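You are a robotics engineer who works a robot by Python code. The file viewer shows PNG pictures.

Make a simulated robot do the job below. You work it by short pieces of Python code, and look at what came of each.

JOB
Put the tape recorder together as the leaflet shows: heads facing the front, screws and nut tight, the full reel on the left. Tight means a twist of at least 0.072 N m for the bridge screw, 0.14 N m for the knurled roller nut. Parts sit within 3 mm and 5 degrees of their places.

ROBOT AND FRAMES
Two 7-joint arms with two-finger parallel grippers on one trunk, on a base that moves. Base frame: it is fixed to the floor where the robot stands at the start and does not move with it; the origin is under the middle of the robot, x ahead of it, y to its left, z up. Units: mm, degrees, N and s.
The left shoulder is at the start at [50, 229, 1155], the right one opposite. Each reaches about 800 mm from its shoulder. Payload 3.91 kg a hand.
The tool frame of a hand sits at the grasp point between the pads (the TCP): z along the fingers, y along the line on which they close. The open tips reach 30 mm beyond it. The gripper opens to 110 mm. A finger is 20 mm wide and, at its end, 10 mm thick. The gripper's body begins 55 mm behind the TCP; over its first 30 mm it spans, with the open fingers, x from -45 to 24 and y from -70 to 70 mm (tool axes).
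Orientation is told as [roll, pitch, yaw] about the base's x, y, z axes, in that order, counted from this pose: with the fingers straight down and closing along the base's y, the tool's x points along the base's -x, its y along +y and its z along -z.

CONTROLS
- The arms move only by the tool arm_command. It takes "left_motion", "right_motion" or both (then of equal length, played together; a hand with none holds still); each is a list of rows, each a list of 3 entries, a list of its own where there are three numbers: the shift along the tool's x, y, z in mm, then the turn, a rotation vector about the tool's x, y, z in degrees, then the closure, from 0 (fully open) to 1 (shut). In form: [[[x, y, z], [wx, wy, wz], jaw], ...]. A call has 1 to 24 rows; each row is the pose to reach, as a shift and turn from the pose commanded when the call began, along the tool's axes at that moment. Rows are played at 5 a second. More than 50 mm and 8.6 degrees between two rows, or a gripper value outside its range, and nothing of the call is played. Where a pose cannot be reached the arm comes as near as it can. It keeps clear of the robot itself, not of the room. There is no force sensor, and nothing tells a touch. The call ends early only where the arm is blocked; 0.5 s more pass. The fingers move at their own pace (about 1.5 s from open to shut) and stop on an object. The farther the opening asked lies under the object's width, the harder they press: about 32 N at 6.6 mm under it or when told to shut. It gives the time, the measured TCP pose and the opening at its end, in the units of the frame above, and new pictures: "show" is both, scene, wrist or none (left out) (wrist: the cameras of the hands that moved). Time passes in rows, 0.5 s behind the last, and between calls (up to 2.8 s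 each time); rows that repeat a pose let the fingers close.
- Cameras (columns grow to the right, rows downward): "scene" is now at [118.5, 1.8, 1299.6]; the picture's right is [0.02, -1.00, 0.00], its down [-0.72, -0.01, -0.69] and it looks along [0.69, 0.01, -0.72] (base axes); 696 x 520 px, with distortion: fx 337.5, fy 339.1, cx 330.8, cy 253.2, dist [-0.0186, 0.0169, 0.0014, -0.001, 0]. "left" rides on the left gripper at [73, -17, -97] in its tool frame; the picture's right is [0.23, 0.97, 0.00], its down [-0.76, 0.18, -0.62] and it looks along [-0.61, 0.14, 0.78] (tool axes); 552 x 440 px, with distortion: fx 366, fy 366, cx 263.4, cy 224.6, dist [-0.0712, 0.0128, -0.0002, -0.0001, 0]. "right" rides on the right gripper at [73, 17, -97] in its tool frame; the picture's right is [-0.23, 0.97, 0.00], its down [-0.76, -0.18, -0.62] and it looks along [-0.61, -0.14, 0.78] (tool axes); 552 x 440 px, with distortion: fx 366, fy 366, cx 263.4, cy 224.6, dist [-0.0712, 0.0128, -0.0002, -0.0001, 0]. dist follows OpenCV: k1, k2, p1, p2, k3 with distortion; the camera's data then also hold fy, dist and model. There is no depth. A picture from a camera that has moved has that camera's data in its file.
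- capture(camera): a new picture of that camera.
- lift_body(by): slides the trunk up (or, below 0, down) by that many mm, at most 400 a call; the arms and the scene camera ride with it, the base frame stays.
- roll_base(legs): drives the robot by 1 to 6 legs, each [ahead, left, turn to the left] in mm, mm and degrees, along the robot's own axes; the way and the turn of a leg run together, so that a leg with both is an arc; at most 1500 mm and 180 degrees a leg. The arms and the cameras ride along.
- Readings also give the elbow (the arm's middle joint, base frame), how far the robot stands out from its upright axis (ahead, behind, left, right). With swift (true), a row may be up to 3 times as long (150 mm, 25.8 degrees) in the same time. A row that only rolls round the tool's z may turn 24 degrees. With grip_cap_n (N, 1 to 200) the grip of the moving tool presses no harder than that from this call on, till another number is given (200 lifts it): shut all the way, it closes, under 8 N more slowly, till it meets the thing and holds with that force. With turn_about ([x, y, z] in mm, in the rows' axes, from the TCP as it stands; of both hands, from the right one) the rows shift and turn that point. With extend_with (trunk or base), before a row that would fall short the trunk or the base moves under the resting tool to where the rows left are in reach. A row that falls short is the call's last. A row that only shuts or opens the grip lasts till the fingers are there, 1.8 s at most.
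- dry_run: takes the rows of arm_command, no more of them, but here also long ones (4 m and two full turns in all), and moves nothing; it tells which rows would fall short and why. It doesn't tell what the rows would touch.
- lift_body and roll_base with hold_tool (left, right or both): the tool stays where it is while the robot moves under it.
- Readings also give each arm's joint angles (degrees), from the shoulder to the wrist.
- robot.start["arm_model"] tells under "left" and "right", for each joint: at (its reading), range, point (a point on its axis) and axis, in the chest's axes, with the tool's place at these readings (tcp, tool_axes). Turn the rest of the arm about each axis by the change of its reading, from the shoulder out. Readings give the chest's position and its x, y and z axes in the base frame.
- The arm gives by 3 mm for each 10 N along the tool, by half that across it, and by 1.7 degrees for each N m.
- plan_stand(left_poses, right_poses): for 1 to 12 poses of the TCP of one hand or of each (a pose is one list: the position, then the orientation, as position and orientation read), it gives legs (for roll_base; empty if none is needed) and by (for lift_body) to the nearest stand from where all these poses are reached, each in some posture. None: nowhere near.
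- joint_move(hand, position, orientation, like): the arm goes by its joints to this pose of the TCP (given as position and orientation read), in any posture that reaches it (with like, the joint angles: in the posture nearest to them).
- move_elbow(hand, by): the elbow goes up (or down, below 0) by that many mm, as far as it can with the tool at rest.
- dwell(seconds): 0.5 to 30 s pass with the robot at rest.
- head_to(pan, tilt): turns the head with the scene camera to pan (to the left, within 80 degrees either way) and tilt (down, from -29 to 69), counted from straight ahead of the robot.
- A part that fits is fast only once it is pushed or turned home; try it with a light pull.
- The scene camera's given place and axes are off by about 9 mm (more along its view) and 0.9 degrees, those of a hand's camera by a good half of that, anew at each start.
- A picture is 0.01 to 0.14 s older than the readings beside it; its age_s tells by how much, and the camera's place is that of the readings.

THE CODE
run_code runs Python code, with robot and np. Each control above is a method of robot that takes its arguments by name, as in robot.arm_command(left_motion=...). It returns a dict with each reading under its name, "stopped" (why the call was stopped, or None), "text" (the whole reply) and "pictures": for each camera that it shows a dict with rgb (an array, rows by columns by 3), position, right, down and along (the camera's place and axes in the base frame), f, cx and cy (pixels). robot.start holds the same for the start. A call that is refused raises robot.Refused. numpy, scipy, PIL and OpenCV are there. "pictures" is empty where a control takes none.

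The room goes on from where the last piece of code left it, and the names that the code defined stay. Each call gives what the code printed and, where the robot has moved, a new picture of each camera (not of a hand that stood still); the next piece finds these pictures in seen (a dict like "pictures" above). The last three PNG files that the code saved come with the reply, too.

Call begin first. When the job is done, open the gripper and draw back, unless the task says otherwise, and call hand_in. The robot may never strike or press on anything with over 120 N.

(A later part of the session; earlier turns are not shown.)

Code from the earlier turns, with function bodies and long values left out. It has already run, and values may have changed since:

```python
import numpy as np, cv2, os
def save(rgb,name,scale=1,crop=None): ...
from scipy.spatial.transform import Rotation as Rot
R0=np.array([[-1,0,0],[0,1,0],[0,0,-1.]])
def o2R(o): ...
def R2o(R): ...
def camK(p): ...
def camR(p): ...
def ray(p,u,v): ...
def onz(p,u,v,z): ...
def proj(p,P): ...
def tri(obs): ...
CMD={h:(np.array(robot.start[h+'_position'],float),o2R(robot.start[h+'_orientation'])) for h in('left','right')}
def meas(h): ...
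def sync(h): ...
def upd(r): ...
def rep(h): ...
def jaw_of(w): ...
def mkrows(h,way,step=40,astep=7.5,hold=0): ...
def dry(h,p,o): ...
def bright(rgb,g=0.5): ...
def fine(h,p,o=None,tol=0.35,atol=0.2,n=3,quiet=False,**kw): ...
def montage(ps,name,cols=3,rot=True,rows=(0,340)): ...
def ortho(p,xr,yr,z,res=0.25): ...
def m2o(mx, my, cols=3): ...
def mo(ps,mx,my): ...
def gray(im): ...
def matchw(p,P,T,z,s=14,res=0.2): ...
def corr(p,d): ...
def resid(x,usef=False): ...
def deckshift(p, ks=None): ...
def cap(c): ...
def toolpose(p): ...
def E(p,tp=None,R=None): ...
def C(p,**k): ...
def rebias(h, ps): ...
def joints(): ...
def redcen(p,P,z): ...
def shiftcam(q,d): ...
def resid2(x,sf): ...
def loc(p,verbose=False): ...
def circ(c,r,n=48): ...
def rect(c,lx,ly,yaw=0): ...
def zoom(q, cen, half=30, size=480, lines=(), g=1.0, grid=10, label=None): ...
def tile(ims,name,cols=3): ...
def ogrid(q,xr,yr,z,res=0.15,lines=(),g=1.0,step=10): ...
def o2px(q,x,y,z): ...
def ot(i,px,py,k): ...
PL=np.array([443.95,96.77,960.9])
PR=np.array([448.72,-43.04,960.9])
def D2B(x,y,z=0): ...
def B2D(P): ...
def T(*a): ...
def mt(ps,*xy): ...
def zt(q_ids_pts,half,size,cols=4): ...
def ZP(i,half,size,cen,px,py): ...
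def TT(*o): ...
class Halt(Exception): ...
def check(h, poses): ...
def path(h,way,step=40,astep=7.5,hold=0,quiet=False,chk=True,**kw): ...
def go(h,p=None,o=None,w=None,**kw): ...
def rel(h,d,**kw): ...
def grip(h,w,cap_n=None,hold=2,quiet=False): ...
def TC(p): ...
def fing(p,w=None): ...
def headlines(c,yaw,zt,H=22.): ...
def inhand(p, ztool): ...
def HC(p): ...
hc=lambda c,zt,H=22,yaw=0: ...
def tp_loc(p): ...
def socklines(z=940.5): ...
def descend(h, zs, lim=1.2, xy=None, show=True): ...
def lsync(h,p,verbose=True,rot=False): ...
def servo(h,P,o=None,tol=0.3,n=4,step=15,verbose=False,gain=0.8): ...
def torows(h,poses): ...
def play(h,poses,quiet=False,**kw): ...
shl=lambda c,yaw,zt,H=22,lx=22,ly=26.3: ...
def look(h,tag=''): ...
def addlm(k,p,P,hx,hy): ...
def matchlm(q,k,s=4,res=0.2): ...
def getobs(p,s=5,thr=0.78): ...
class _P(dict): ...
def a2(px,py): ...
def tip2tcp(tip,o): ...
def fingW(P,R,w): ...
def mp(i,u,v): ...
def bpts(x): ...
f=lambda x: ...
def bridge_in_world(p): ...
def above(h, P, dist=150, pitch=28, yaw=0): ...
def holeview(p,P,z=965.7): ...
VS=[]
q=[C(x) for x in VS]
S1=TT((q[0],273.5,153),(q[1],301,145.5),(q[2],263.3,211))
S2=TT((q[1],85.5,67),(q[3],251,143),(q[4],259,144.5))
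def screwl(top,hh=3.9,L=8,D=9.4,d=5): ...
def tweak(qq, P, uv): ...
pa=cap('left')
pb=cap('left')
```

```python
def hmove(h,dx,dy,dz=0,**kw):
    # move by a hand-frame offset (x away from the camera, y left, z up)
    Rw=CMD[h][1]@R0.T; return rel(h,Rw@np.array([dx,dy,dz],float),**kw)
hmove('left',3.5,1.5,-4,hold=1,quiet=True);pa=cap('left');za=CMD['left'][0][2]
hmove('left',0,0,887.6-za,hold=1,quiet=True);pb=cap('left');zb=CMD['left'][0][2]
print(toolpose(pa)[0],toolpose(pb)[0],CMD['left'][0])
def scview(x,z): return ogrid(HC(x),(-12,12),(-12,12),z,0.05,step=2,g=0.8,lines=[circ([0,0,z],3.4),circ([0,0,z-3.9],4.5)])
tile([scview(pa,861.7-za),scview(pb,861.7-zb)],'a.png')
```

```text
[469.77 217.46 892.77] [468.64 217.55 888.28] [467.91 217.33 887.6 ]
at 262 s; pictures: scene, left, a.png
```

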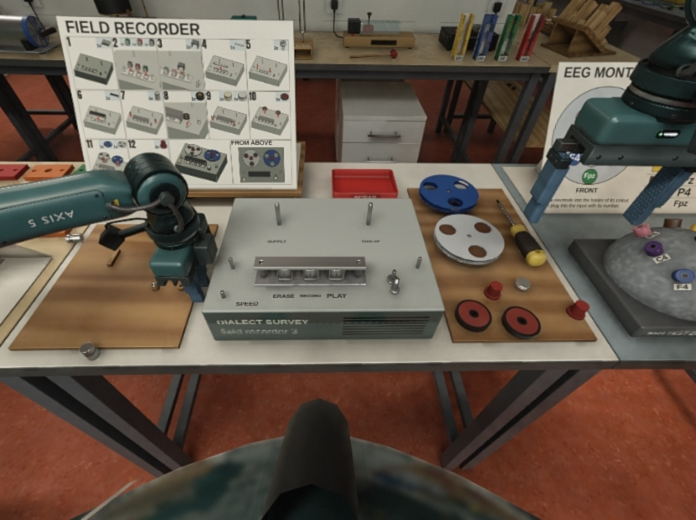

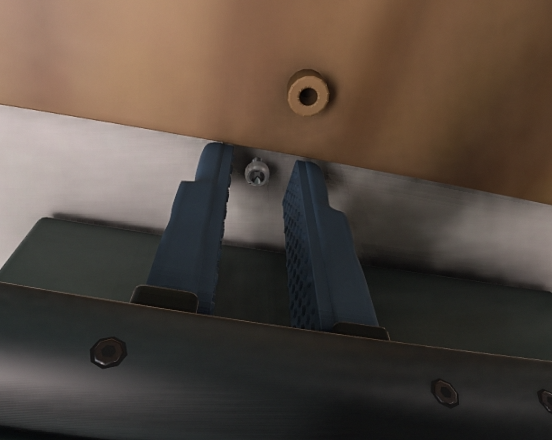

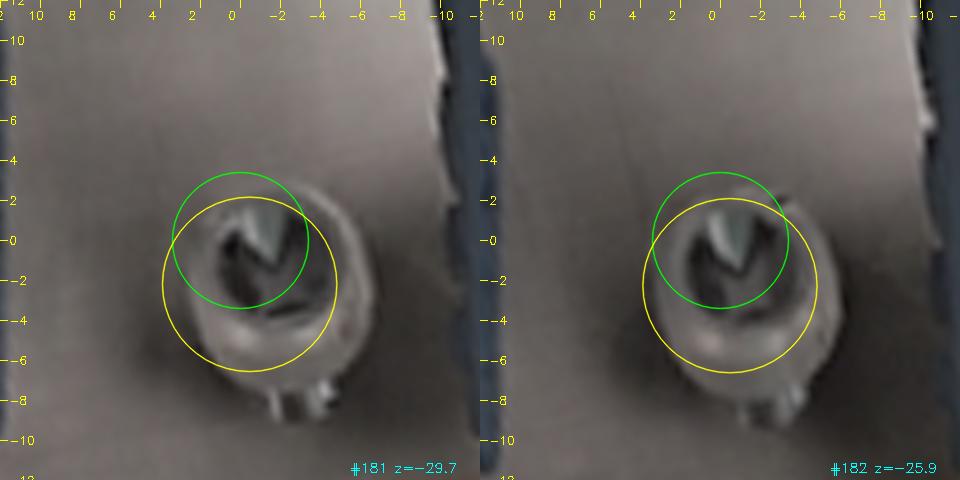

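```python
def subpeak(M):
    _,mx,_,(c,r)=cv2.minMaxLoc(M)
    if not(0<c<M.shape[1]-1 and 0<r<M.shape[0]-1): return c,r,0
    return c+0.5*(M[r,c-1]-M[r,c+1])/(M[r,c-1]-2*M[r,c]+M[r,c+1]),r+0.5*(M[r-1,c]-M[r+1,c])/(M[r-1,c]-2*M[r,c]+M[r+1,c]),mx
def htpl(p,c,z,hx=6,hy=6,dx=0): return (gray(ortho(HC(p),(c[0]+dx-hx,c[0]+dx+hx),(c[1]-hy,c[1]+hy),z,0.1)),hx,hy,dx)
def htrack(p,T,z,c=(0,0),s=5):
    T,hx,hy,dx=T;I=gray(ortho(HC(p),(c[0]+dx-hx-s,c[0]+dx+hx+s),(c[1]-hy-s,c[1]+hy+s),z,0.1));cc,r,mx=subpeak(cv2.matchTemplate(I,T,cv2.TM_CCOEFF_NORMED))
    return np.array([c[0]+s-r*0.1,c[1]+s-cc*0.1]),mx
def hcentre(h,T,z,goal=(0,0.1),tol=0.25,n=8,gain=0.6):
    for i in range(n):
        p=cap(h);c,mx=htrack(p,T,z,goal);e=c-goal;print('  centre',c,'%.2f'%mx)
        if mx<0.6 or np.abs(e).max()<tol: break
        hmove(h,*(gain*e),hold=1,quiet=True,chk=False)
    return cap(h)
TS=htpl(pb,(-1.0,-1.1),-25.9,7,6,-2)
pc=hcentre('left',TS,-25.9,goal=(-0.2,0.1))
print(toolpose(pc)[0])
tile([scview(pc,-25.9)],'a.png')
```

```text
centre [-1.  -1.1] 1.00
  centre [-1.14 -0.74] 0.95
  centre [-0.75  0.13] 0.93
  centre [-0.65  0.23] 0.93
  centre [-0.57  0.23] 0.92
  centre [-0.3   0.35] 0.88
[466.53 218.71 888.65]
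at 264 s; pictures: scene, a.png
```

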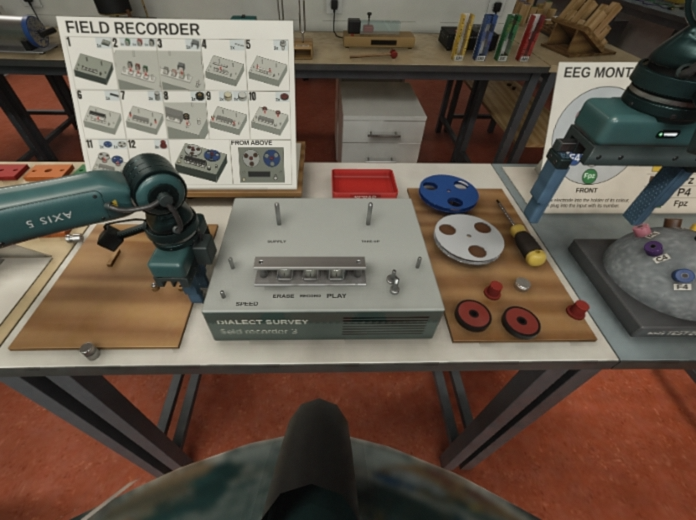

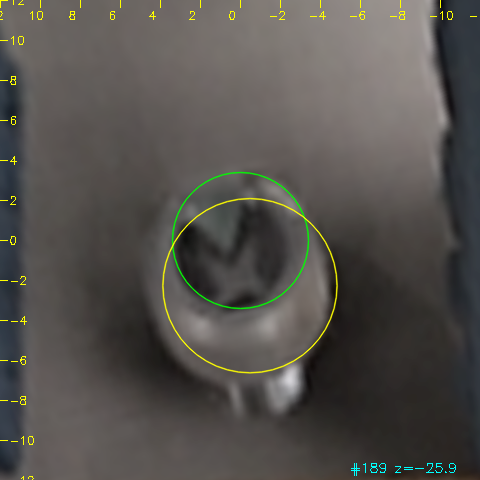

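```python
rel('left',[0,0,-0.7],hold=1,quiet=True,chk=False)
pa=cap('left')
grip('left',0,6,hold=6)
pb=cap('left')
grip('left',0,20,hold=3)
rel('left',[0,0,30],step=10,hold=1)
pc=cap('left')
tile([scview(x,-25.7) for x in(pa,pb,pc)],'a.png')
```

```text
left pos [467.1 218.5 887.4] ori [ -0.2   0.2 -90. ] open 8.4 err [ 0.23 -0.69  0.5 ] t 267.1 stopped None
left pos [467.2 218.5 887.4] ori [ -0.1   0.3 -89.9] open 8.0 err [ 0.33 -0.69  0.5 ] t 268.2 stopped None
left pos [469.  219.6 917. ] ori [ -0.2   0.2 -89.9] open 8.0 err [2.13 0.41 0.1 ] t 269.3 stopped None
at 269 s; pictures: scene, left, a.png
```

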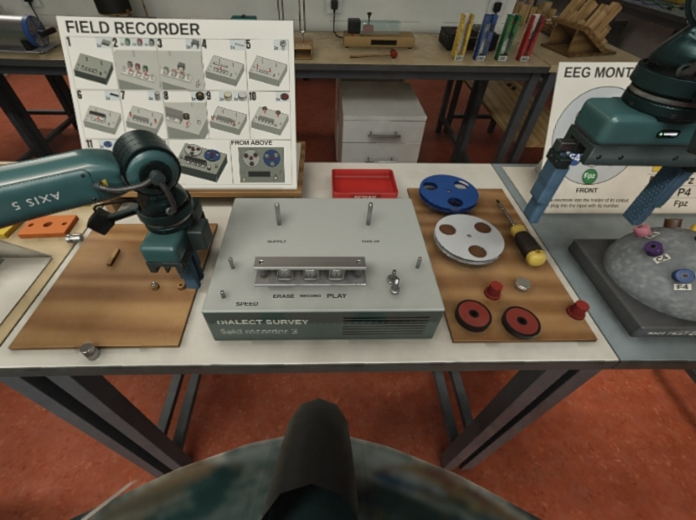

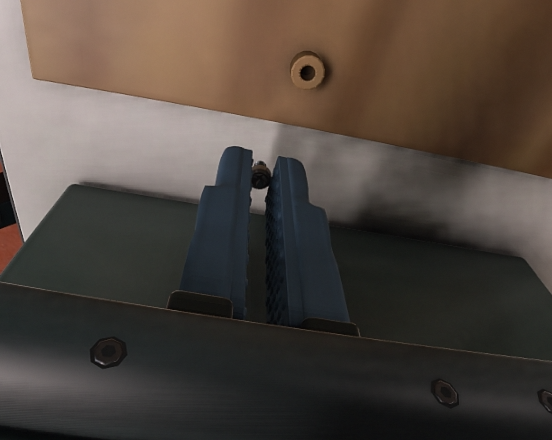

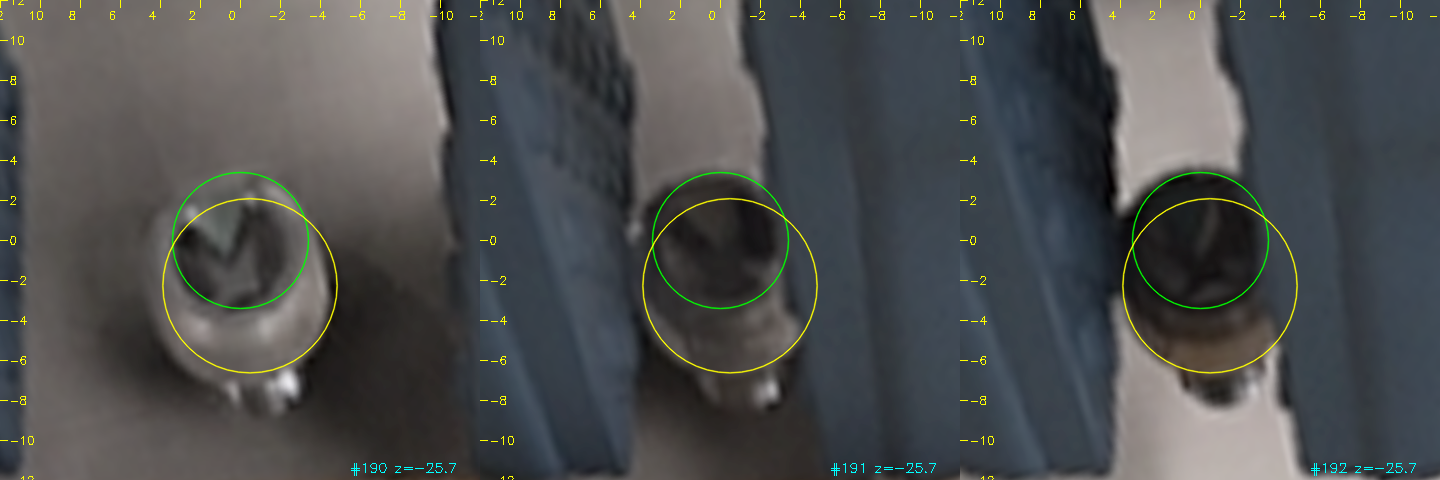

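```python
path('left',[([468,225,1040],None,None),([PR[0],PR[1],1040],[0,0,250],None),([PR[0],PR[1],1015],None,None)],hold=1)
p,a=look('left');lsync('left',p,rot=True)
p=servo('left',[PR[0]-0.1,PR[1]+0.1,1005],[0,0,250],tol=0.2,n=7,verbose=True,gain=0.6)
tile([ogrid(loc(p),(PR[0]-14,PR[0]+14),(PR[1]-14,PR[1]+14),965.7,0.05,step=5,g=0.7,lines=[circ([PR[0],PR[1],965.7],3.2),circ(tp_loc(p)[0]-[0,0,37.2],2.2)]),scview(p,-25.7)],'a.png');joints()
```

```text
left pos [ 450.6  -42.3 1015.4] ori [  -0.1    0.  -110. ] open 8.0 err [1.88 0.74 0.4 ] t 272.2 stopped None
 cmd [ 448.72  -43.04 1015.  ] at [ 449.55  -43.87 1016.6 ] deck [  0.81 -70.8 ] err [ 0.83 -0.83  1.6 ] ori [  -0.14    0.04 -109.91] w 6 open 8.0
loc tool [ 449.55  -43.87 1016.6 ] [  -0.14    0.04 -109.91] words 6 err [ 0.83 -0.83  1.6 ] [0.09 0.12 0.09]
   [ 0.44 -0.68 -1.27] [0.15 0.01 0.17]
   [0.51 0.88 0.3 ] [0.14 0.01 0.16]
   [ 0.59 -0.06  0.41] [0.15 0.06 0.14]
   [-0.56 -0.12  0.45] [ 0.14 -0.04  0.14]
   [-0.48 -0.13 -0.67] [ 0.17 -0.03  0.17]
   [-0.52 -0.11 -0.66] [ 0.17 -0.02  0.17]
   [0.58 0.1  0.39] [0.08 0.04 0.17]
servo n 7 at [ 449.2   -42.84 1005.39] err [0.58 0.1  0.39] rot [0.08 0.04 0.17] words 6
left [87.1, 6.1, -83.5, 82.9, -93.6, 96.0, 146.6] elbow [356.8, 245.1, 1167.6]
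right [107.3, 61.5, -91.6, 105.3, -78.5, 100.8, -135.5] elbow [207.6, -493.0, 1230.2]
chest [-0.3, 0.3, 1178.5]
at 276 s; pictures: scene, left, a.png
```

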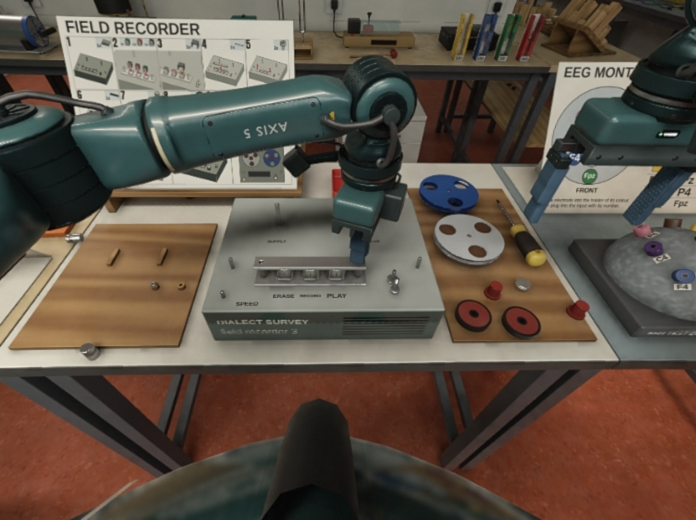

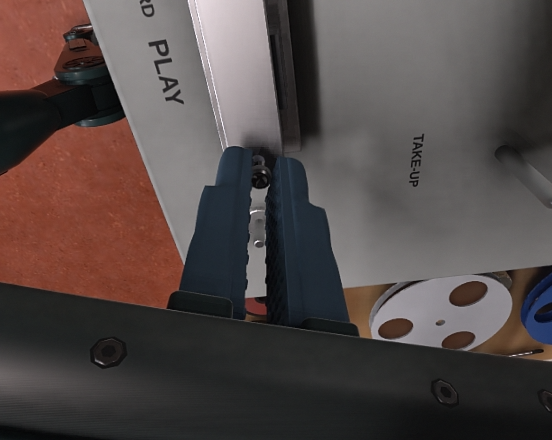

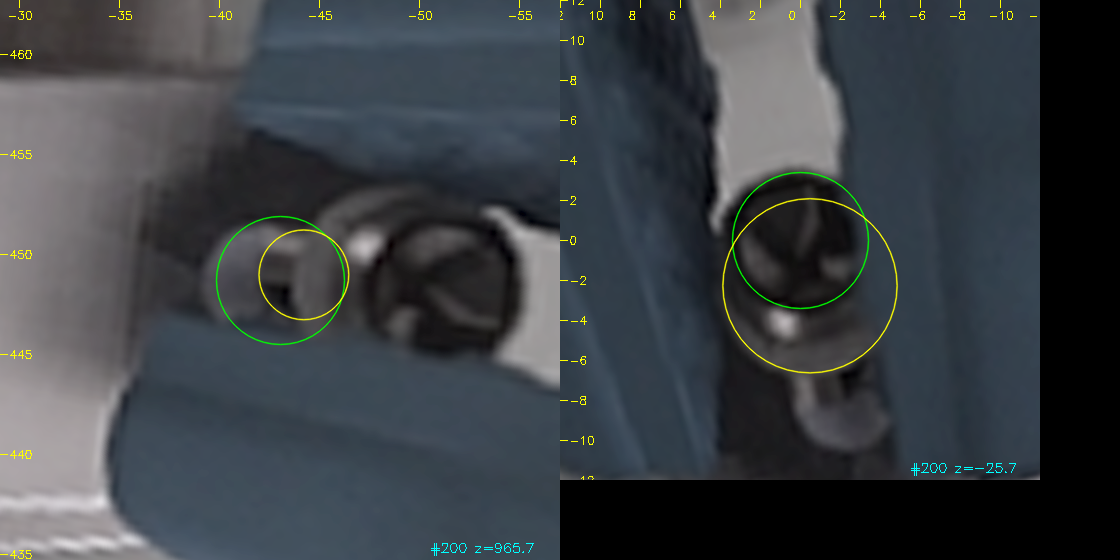

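```python
rel('left',[-0.5,0,-1.0],hold=1,quiet=True,chk=False);p,a=look('left')
D=descend('left',[1002.8,1001.5,1000,998.8,997.8,997,996.3],lim=1.1)
tile([scview(x,-25.7) for x in D[-3:]],'a.png')
```

```text
cmd [ 448.12  -42.94 1004.  ] at [ 448.11  -42.06 1003.44] deck [ -0.57 -68.94] err [-0.01  0.88 -0.56] ori [  -0.06    0.14 -109.88] w 6 open 8.0
 z cmd 1002.8 at [ 448.23  -41.99 1002.42] err [ 0.11  0.95 -0.38] ori [  -0.12    0.09 -109.86] w 6 open 8.0
 z cmd 1001.5 at [ 448.21  -42.99 1001.3 ] err [ 0.09 -0.05 -0.2 ] ori [  -0.12    0.1  -109.86] w 6 open 8.0
 z cmd 1000.0 at [448.56 -42.65 999.86] err [ 0.44  0.29 -0.14] ori [  -0.1     0.1  -109.86] w 6 open 8.0
 z cmd 998.8 at [448.9  -42.87 998.78] err [ 0.78  0.07 -0.02] ori [  -0.16    0.1  -109.88] w 6 open 8.0
 z cmd 997.8 at [448.78 -42.79 998.73] err [0.66 0.15 0.93] ori [   0.02    0.09 -109.83] w 6 open 8.0
 z cmd 997.0 at [448.74 -42.78 998.72] err [0.62 0.16 1.72] ori [   0.05    0.09 -109.84] w 6 open 7.9
 held up
at 280 s; pictures: scene, left, a.png
```

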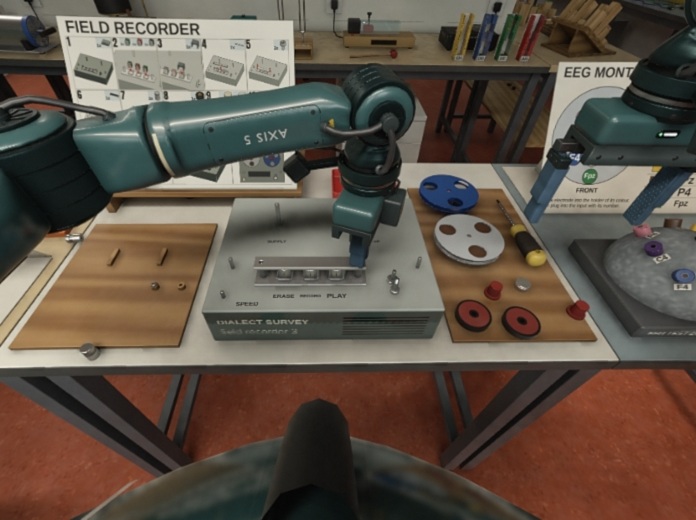

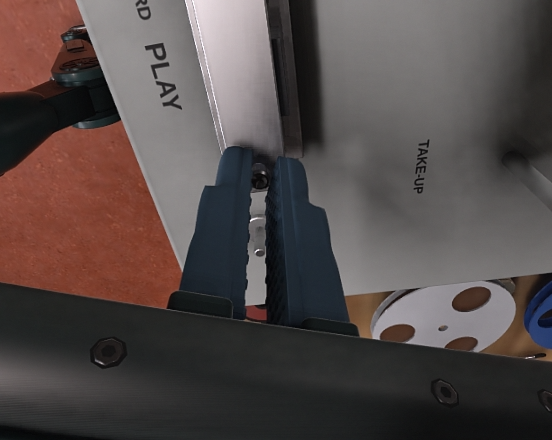

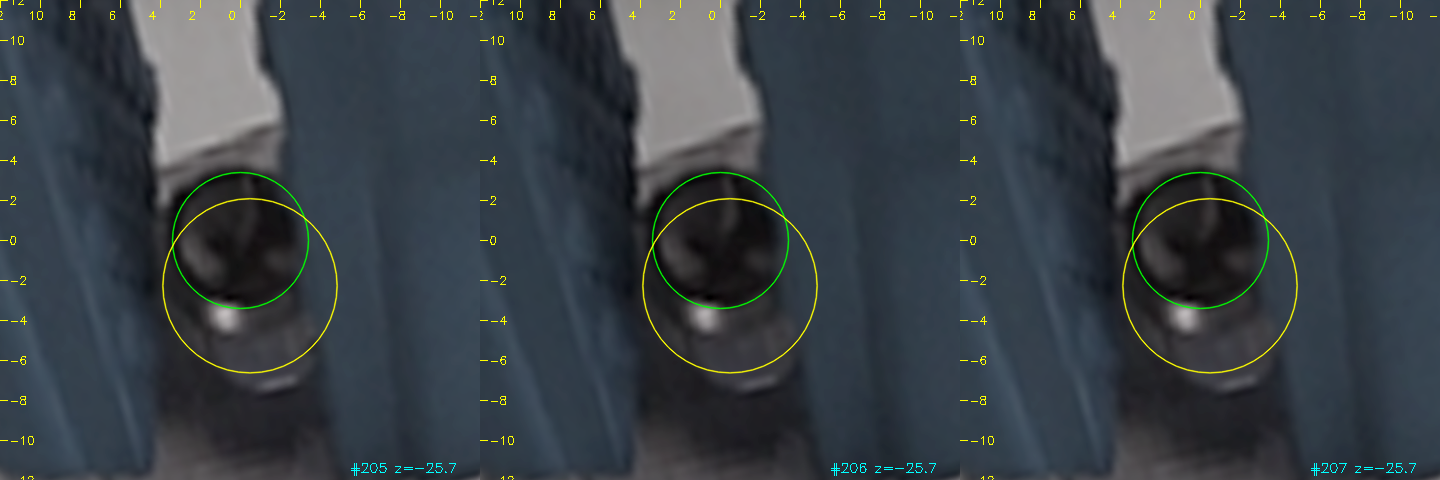

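```python
def yaw_now(h): return R2o(CMD[h][1])[2]
def turn(h,deg,dz=0,astep=7.5,**kw):
    # turn about the vertical through the TCP (positive = anticlockwise from above)
    n=int(np.ceil(abs(deg)/120));P,R=CMD[h];way=[]
    for i in range(1,n+1): way.append((P+[0,0,dz*i/n] if dz else None,Rot.from_euler('z',deg*i/n,degrees=True).as_matrix()@R,None))
    return path(h,way,astep=astep,**kw)
go('left',[448.6,-42.9,997.5],hold=1,quiet=True,chk=False);look('left')
SC=[]
for i in range(6):
    turn('left',-50,astep=4,hold=1,quiet=True);p,a=look('left');SC.append(p)
    if np.linalg.norm(a[:2]-PR[:2])>1.5: break
tile([scview(x,-25.7) for x in SC],'a.png');joints()
```

```text
cmd [448.6 -42.9 997.5] at [448.68 -42.83 998.64] deck [ -0.03 -69.73] err [0.08 0.07 1.14] ori [   0.07    0.07 -109.89] w 6 open 7.9
 cmd [448.6 -42.9 997.5] at [449.09 -42.91 998.57] deck [  0.38 -69.83] err [ 0.49 -0.01  1.07] ori [   0.28    0.17 -159.96] w 6 open 7.9
 cmd [448.6 -42.9 997.5] at [448.71 -43.05 998.18] deck [ -0.01 -69.95] err [ 0.11 -0.15  0.68] ori [  0.07   0.68 150.21] w 4 open 7.9
 cmd [448.6 -42.9 997.5] at [448.75 -43.66 997.9 ] deck [  0.01 -70.56] err [ 0.15 -0.76  0.4 ] ori [ -0.36   0.34 100.03] w 4 open 7.9
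 cmd [448.6 -42.9 997.5] at [448.54 -43.46 998.02] deck [ -0.2  -70.36] err [-0.06 -0.56  0.52] ori [-0.29  0.18 50.02] w 15 open 7.9
 cmd [448.6 -42.9 997.5] at [448.39 -43.16 997.75] deck [ -0.34 -70.06] err [-0.21 -0.26  0.25] ori [-0.43 -0.11 -0.05] w 13 open 7.9
 cmd [448.6 -42.9 997.5] at [448.58 -42.85 997.86] deck [ -0.13 -69.75] err [-0.02  0.05  0.36] ori [ -0.32  -0.16 -49.95] w 1 open 8.0
left [89.5, 6.9, -87.8, 83.5, -90.6, 91.7, -153.4] elbow [360.2, 246.8, 1179.5]
right [107.3, 61.5, -91.6, 105.3, -78.5, 101.0, -135.5] elbow [208.0, -492.9, 1226.3]
chest [0.5, -0.6, 1177.4]
at 289 s; pictures: scene, left, a.png
```

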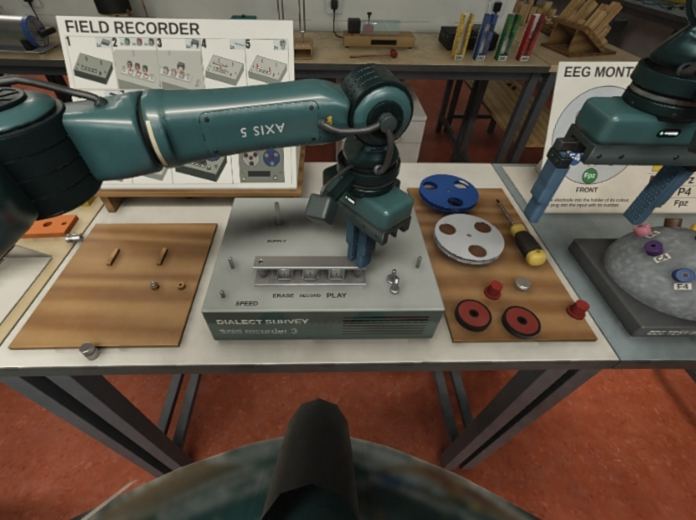

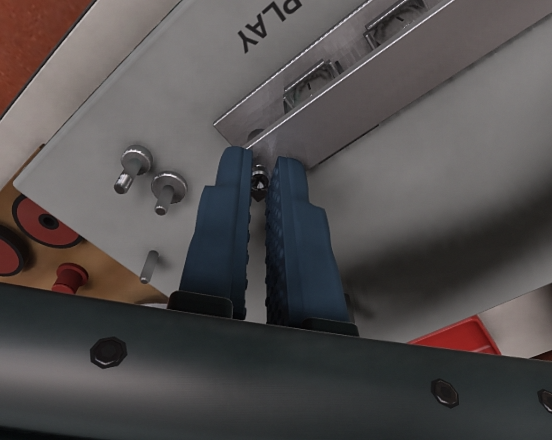

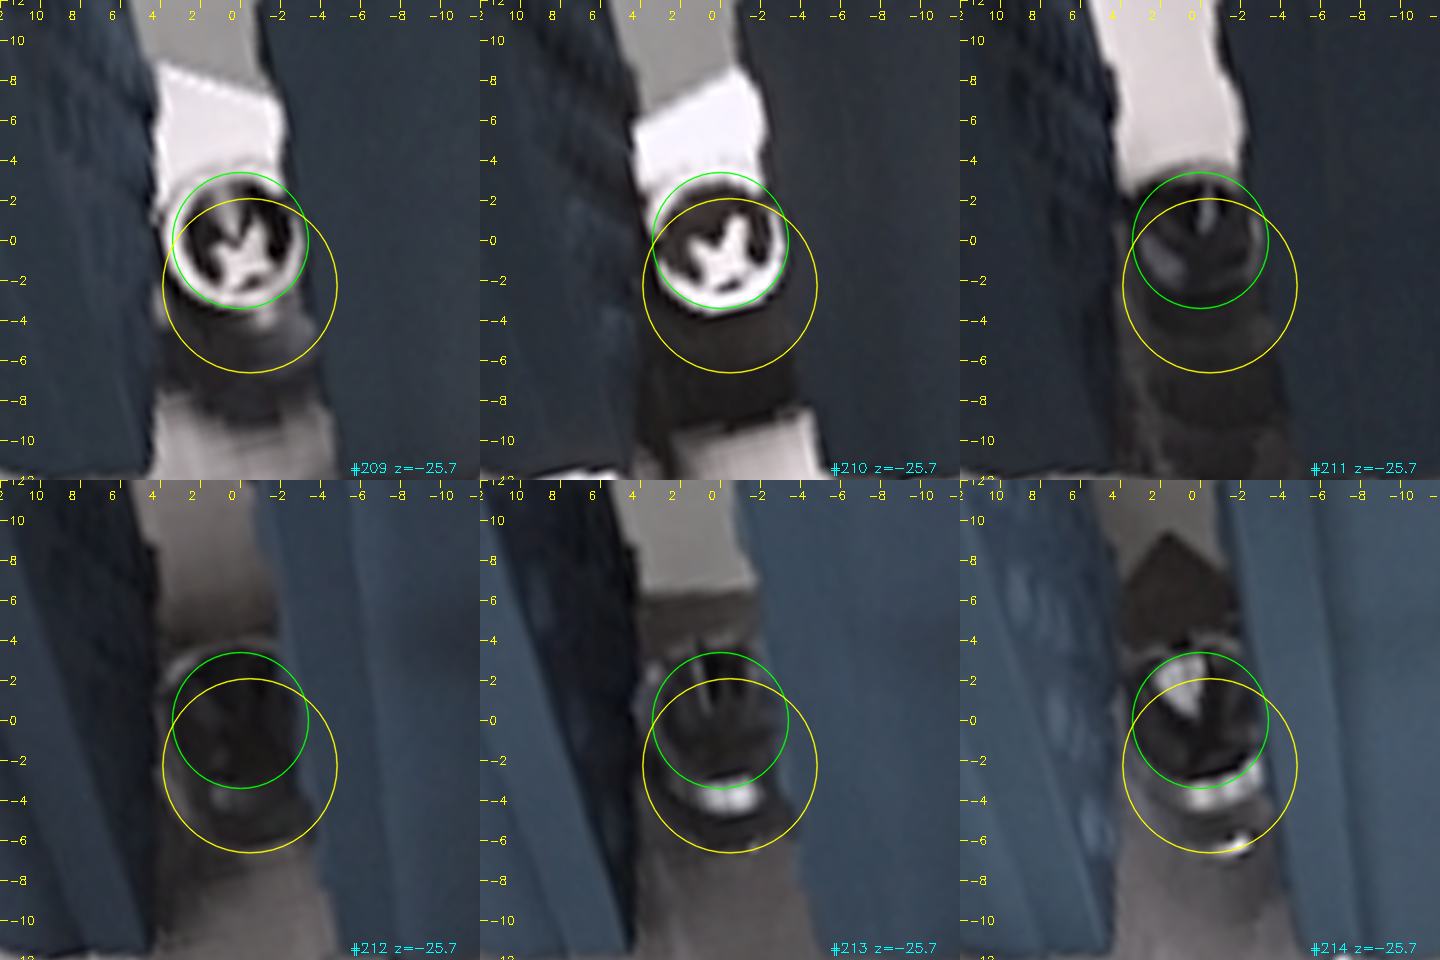

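```python
grip('left',17,hold=1,quiet=True)
turn('left',50,hold=1,quiet=True);p0,a=look('left')
turn('left',250,hold=1,quiet=True);p1,a=look('left')
grip('left',0,20,hold=2);p2,a=look('left')
rel('left',[0,0,-0.5],quiet=True,chk=False)
turn('left',-250,dz=-0.55,astep=5,hold=1,quiet=True);p3,a=look('left')
turn('left',-50,dz=-0.1,astep=5,hold=1,quiet=True)
grip('left',17,hold=1,quiet=True)
turn('left',50,hold=1,quiet=True);p4,a=look('left')
tile([scview(x,-25.7) for x in (p0,p1,p2,p3,p4)],'a.png')
```

```text
cmd [448.6 -42.9 997.5] at [448.78 -42.64 997.14] deck [  0.07 -69.54] err [ 0.18  0.26 -0.36] ori [0.11 0.14 0.03] w 12 open 17.2
 cmd [448.6 -42.9 997.5] at [448.87 -42.72 998.08] deck [  0.16 -69.63] err [0.27 0.18 0.58] ori [   0.07    0.14 -109.98] w 6 open 17.2
left pos [448.8 -41.7 998.7] ori [   0.1    0.2 -109.9] open 8.4 err [0.2 1.2 1.2] t 295.1 stopped None
 cmd [448.6 -42.9 997.5] at [448.81 -42.76 998.01] deck [  0.1  -69.67] err [0.21 0.14 0.51] ori [   0.07    0.14 -109.9 ] w 6 open 8.4
 cmd [448.6  -42.9  996.45] at [448.48 -43.27 996.82] deck [ -0.24 -70.16] err [-0.12 -0.37  0.37] ori [-0.27 -0.04 -0.09] w 13 open 8.4
 cmd [448.6  -42.9  996.35] at [449.28 -42.75 996.49] deck [  0.57 -69.67] err [0.68 0.15 0.14] ori [ 0.08 -0.2   0.07] w 12 open 17.3
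at 311 s; pictures: scene, left, a.png
```

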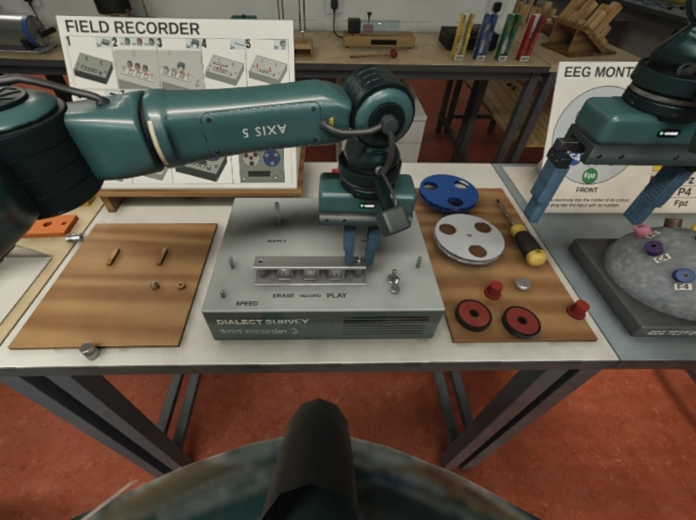

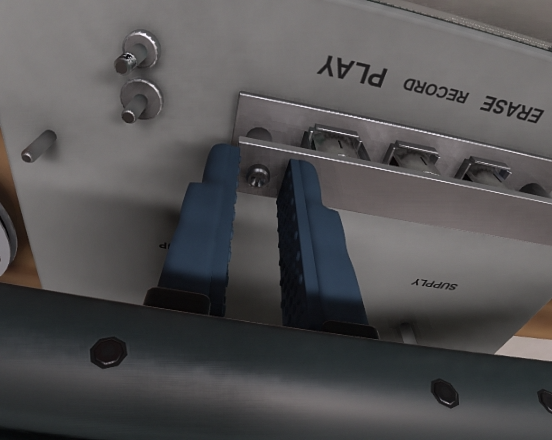

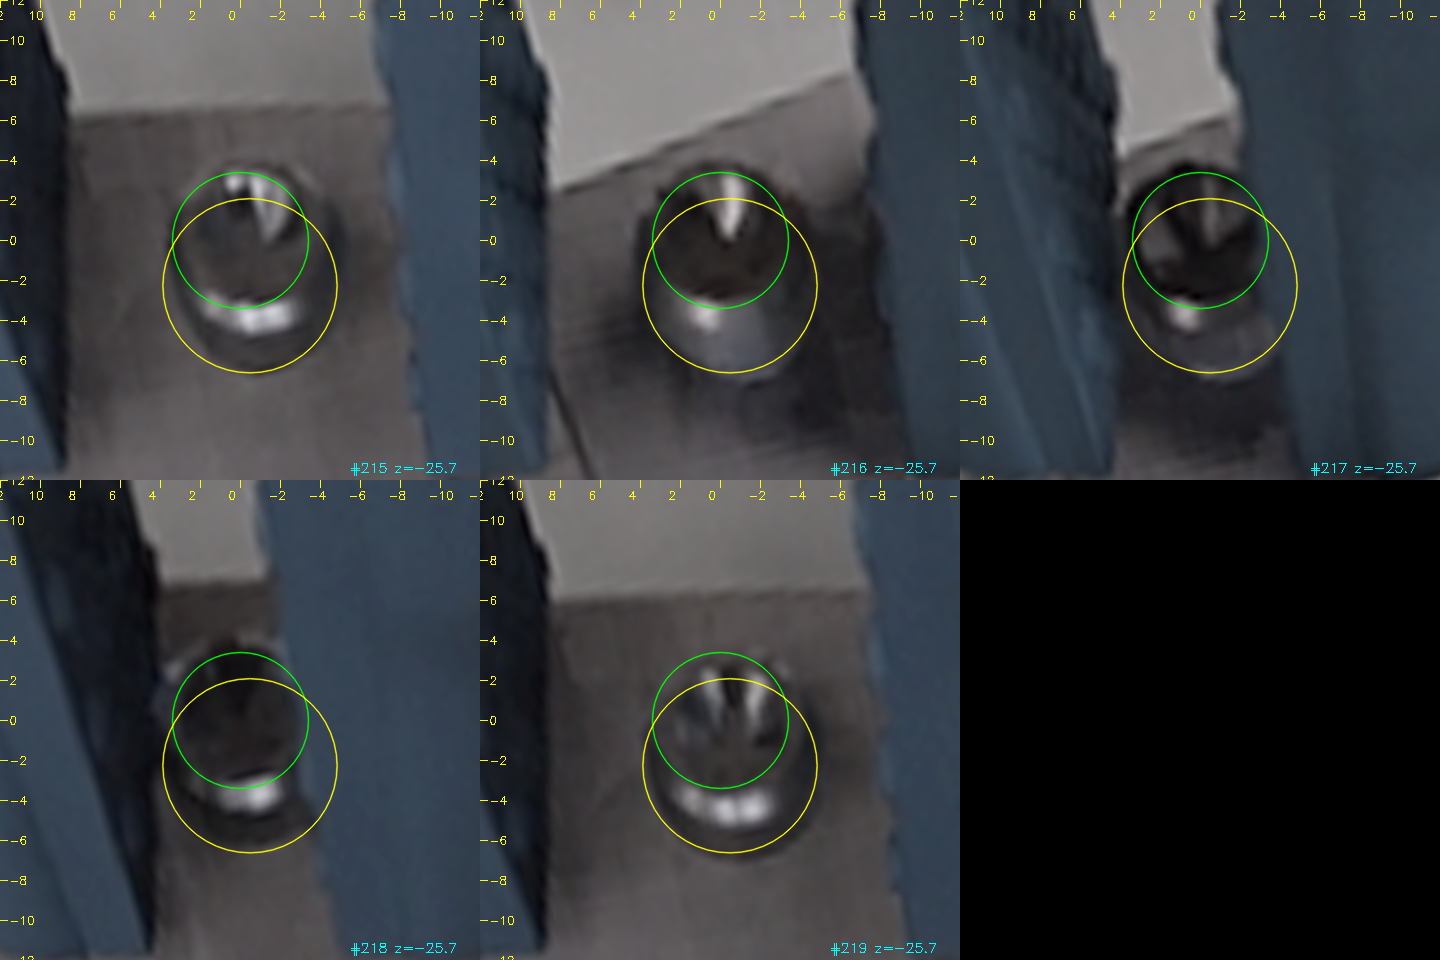

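```python
rel('left',[0,0,40],step=15,quiet=True)
P,o=above('left',PL,175);path('left',[(P+[0,0,15],o,110),(P,None,None)],hold=3,quiet=True);pa,a=look('left');lsync('left',pa)
im0=holeview(pa,PL)
go('left',[475,290,1030],[0,0,0],w=22,quiet=True);turn('left',270,quiet=True)
go('left',[475,297.8,915],[0,0,270],hold=2,quiet=True);pa=cap('left')
go('left',[475,297.8,905],hold=1,step=10,quiet=True);pb=cap('left');rebias('left',[pa,pb])
print(toolpose(pa)[0],toolpose(pb)[0],pb['open'])
tile([im0,scview(pa,869.6-CMD['left'][0][2]-10),scview(pb,869.6-CMD['left'][0][2])],'a.png')
```

```text
cmd [ 463.07  111.53 1021.82] at [ 464.39  111.17 1021.03] deck [20.92 83.64] err [ 1.32 -0.36 -0.79] ori [-0.07 27.91  0.  ] w 13 open 109.8
loc tool [ 464.39  111.17 1021.03] [-0.07 27.91  0.  ] words 13 err [ 1.32 -0.36 -0.79] [-0.06 -0.09  0.04]
rebias [-3.05  0.13  0.47] [-0.07 -0.02  0.1 ]
[471.83 298.73 914.77] [472.07 297.13 906.18] 22.3
at 321 s; pictures: scene, left, a.png
```

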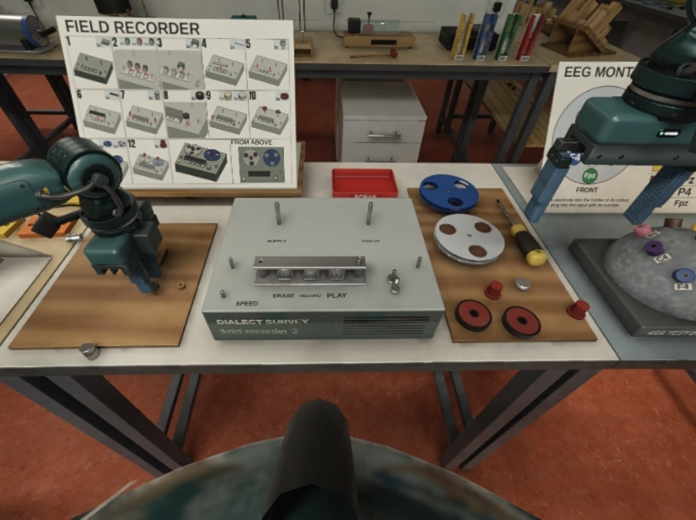

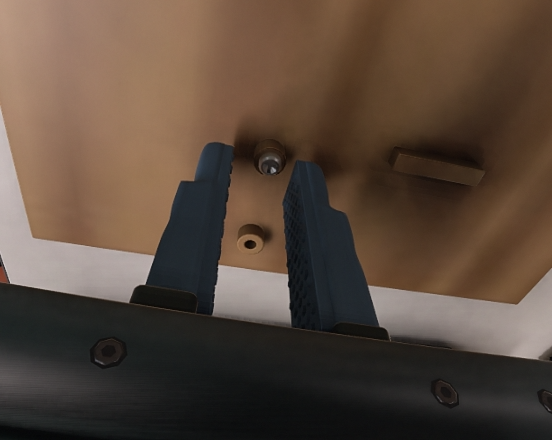

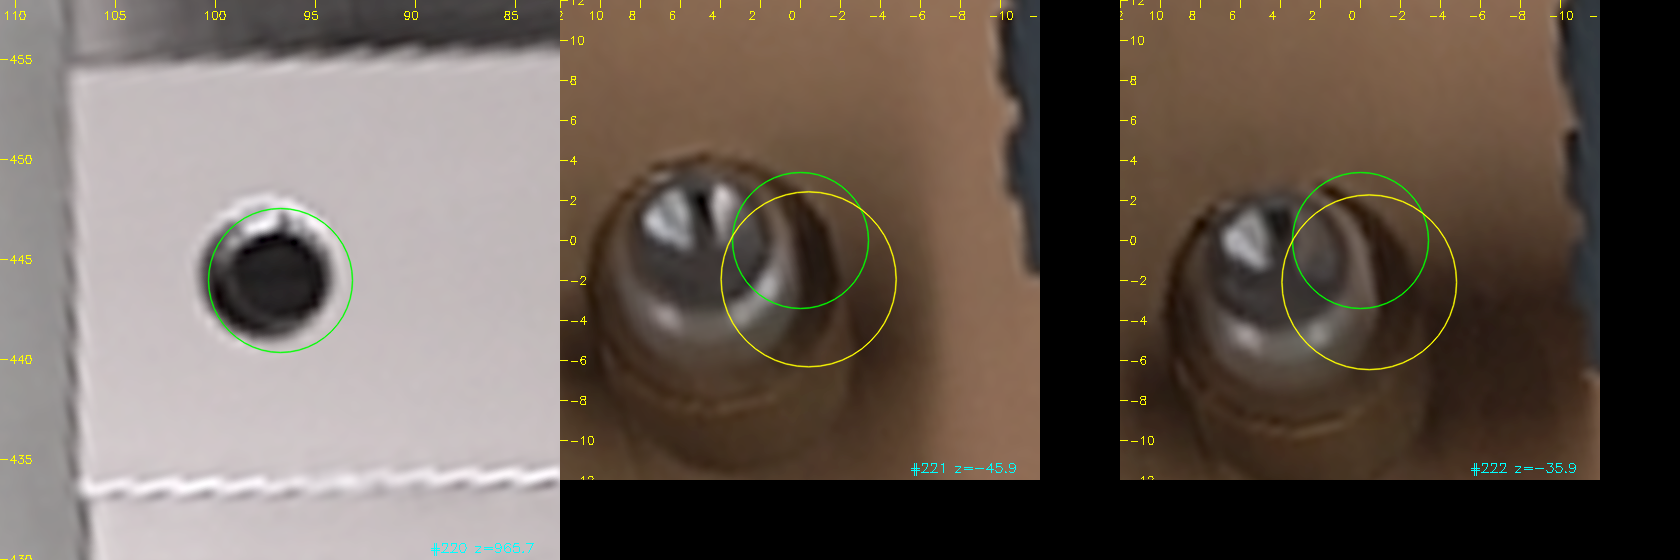

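```python
TS1=htpl(pb,(-1.0,3.8),-35.9,6,5,-1)
hmove('left',-0.8,3.3,-4,hold=1,quiet=True)
go('left',[*CMD['left'][0][:2],896.5],hold=1,quiet=True)
pc=hcentre('left',TS1,-26.9,goal=(0,0.1),tol=0.35)
print(toolpose(pc)[0],CMD['left'][0])
tile([scview(pc,-26.9)],'a.png')
```

```text
centre [-0.48 -0.11] 0.82
  centre [ 0.36 -0.12] 0.76
  centre [ 0.54 -0.1 ] 0.78
  centre [ 0.53 -0.11] 0.78
  centre [-0.12 -0.28] 0.88
  centre [-0.15 -0.29] 0.90
  centre [ 0.62 -0.15] 0.77
  centre [ 0.57 -0.12] 0.78
[477.   299.28 897.07] [474.   297.61 896.5 ]
at 326 s; pictures: scene, left, a.png
```

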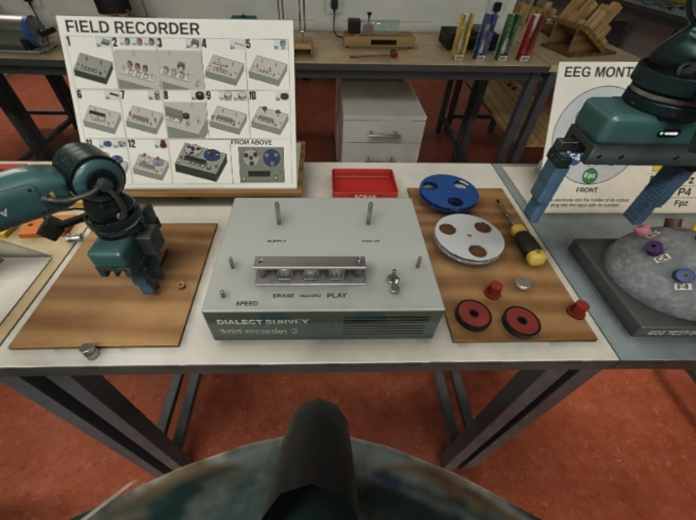

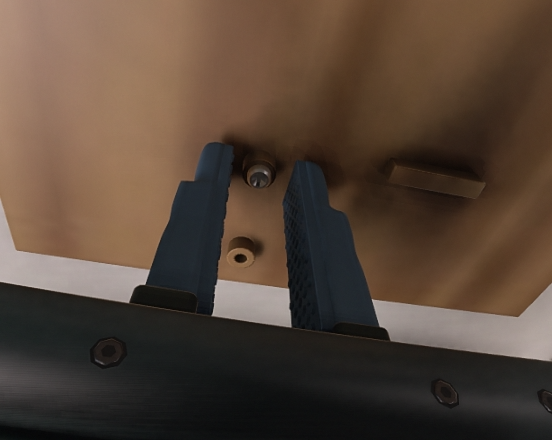

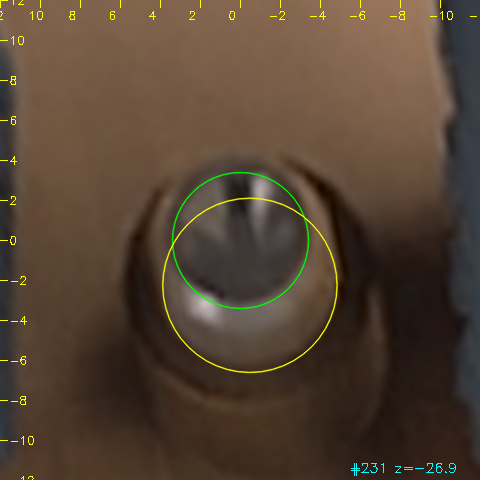

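```python
grip('left',11,hold=2);pa=cap('left')
hmove('left',0.25,0,-0.9,hold=1,quiet=True,chk=False);pb=cap('left')
grip('left',0,20,hold=3);pc=cap('left')
rel('left',[0,0,25],step=5,hold=1);pd=cap('left')
print([toolpose(x)[0] for x in(pa,pb,pc)])
tile([scview(x,-26.3) for x in(pa,pb,pc,pd)],'a.png',4)
```

```text
left pos [477.4 299.6 897.6] ori [  0.   -0.1 -89.9] open 11.0 err [3.4  1.99 1.1 ] t 327.0 stopped None
left pos [477.1 299.6 897.6] ori [  0.   -0.1 -89.9] open 8.0 err [3.1  2.24 2.  ] t 328.9 stopped None
left pos [476.1 298.  920.3] ori [  0.1  -0.1 -89.9] open 8.0 err [ 2.1   0.64 -0.3 ] t 330.3 stopped None
[array([477.  , 299.18, 897.07]), array([477.  , 299.18, 897.07]), array([476.66, 299.14, 897.06])]
at 330 s; pictures: scene, left, a.png
```

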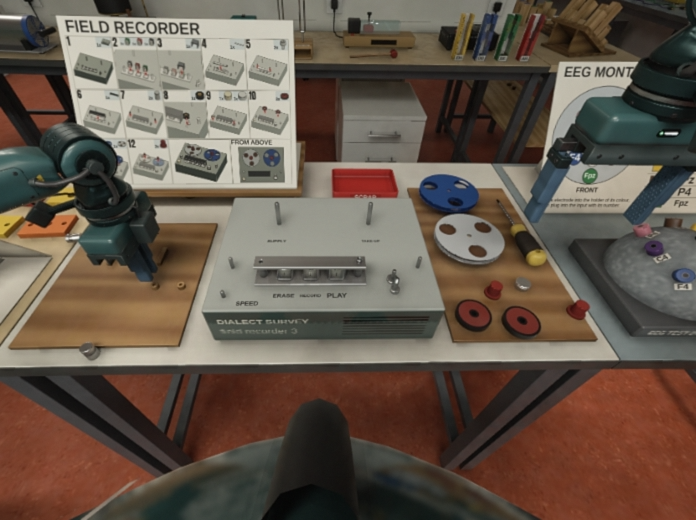

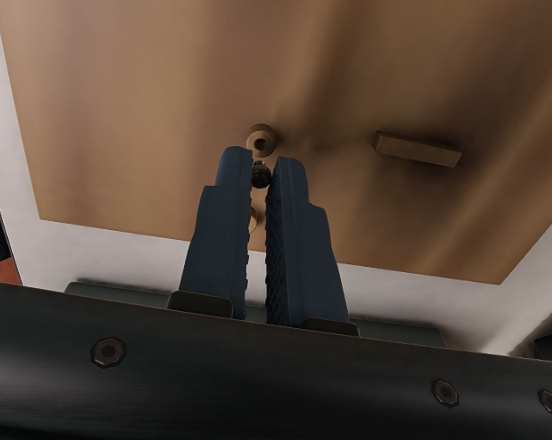

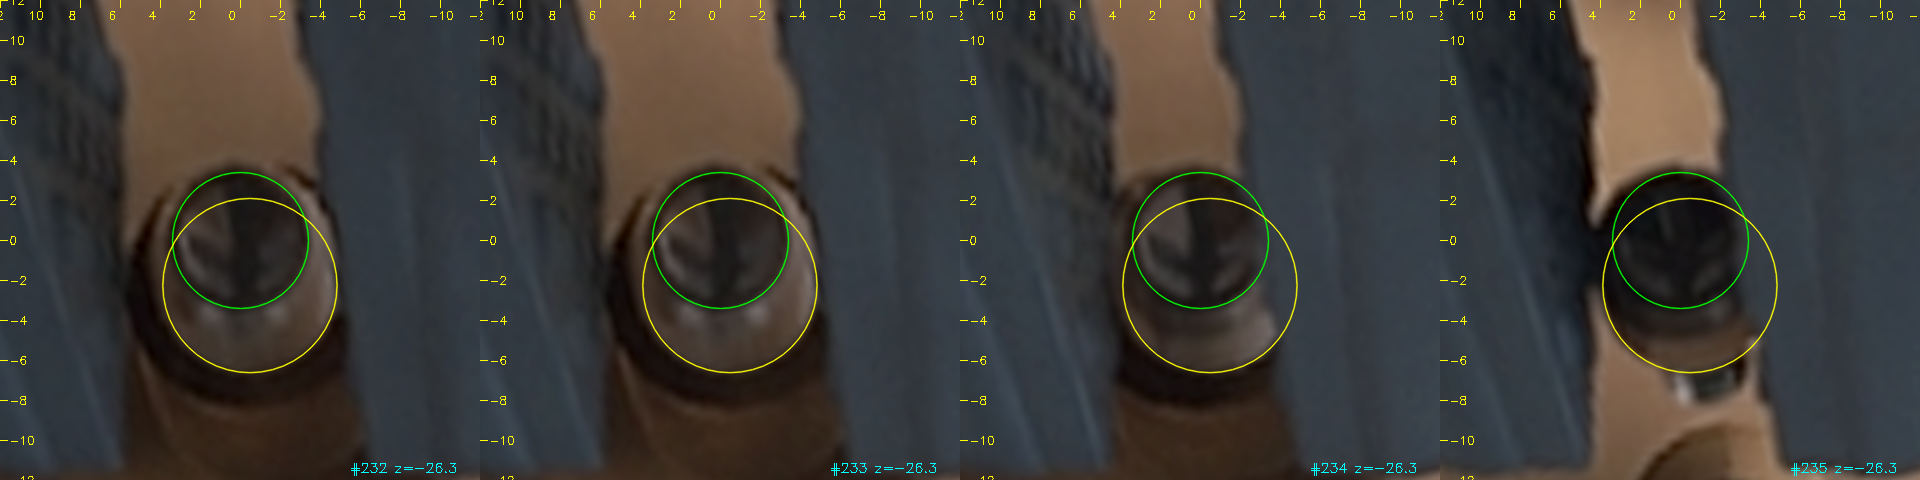

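```python
path('left',[([470,280,1040],None,None),([PL[0],PL[1],1040],[0,0,270],None),([PL[0],PL[1],1015],None,None)],hold=1)
p,a=look('left');lsync('left',p,rot=True)
p=servo('left',[PL[0]+0.05,PL[1]+0.45,1005.5],[0,0,270],tol=0.35,n=7,verbose=True,gain=0.5)
D=descend('left',[1004,1002.8,1001.5,1000,998.8,997.8,997],lim=1.2)
tile([scview(x,-26.3) for x in (p,D[-1])],'a.png')
```

```text
left pos [ 445.5   98.6 1014.8] ori [  0.1  -0.1 -89.9] open 8.0 err [ 1.55  1.83 -0.2 ] t 332.9 stopped None
 cmd [ 443.95   96.77 1015.  ] at [ 445.77   97.89 1014.82] deck [ 1.86 71.  ] err [ 1.82  1.12 -0.18] ori [  0.16  -0.05 -89.88] w 15 open 8.0
loc tool [ 445.77   97.89 1014.82] [  0.16  -0.05 -89.88] words 15 err [ 1.82  1.12 -0.18] [-0.05 -0.16  0.12]
   [-0.02  0.78  0.77] [-0.02 -0.07 -0.45]
   [-0.3  -0.06 -0.24] [-0.   -0.13  0.06]
servo n 2 at [ 443.7    97.16 1005.26] err [-0.3  -0.06 -0.24] rot [-0.   -0.13  0.06] words 13
 z cmd 1004.0 at [ 443.83   96.99 1003.83] err [-0.17 -0.23 -0.17] ori [  0.13  -0.01 -89.97] w 13 open 8.0
 z cmd 1002.8 at [ 443.83   96.92 1002.64] err [-0.17 -0.3  -0.16] ori [  0.14   0.02 -89.97] w 13 open 8.0
 z cmd 1001.5 at [ 443.87   95.97 1001.44] err [-0.13 -1.25 -0.06] ori [  0.16  -0.01 -89.93] w 13 open 8.0
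 z cmd 1000.0 at [444.    96.05 999.46] err [ 0.   -1.17 -0.54] ori [  0.08   0.   -89.99] w 13 open 8.0
 z cmd 998.8 at [443.82  96.36 998.48] err [-0.18 -0.86 -0.32] ori [  0.13   0.03 -89.97] w 13 open 8.0
 z cmd 997.8 at [443.79  96.39 998.48] err [-0.21 -0.83  0.68] ori [  0.2    0.   -89.95] w 13 open 8.0
 z cmd 997.0 at [443.83  96.42 998.47] err [-0.17 -0.8   1.47] ori [  0.21  -0.05 -89.99] w 13 open 8.0
 held up
at 338 s; pictures: scene, left, a.png
```

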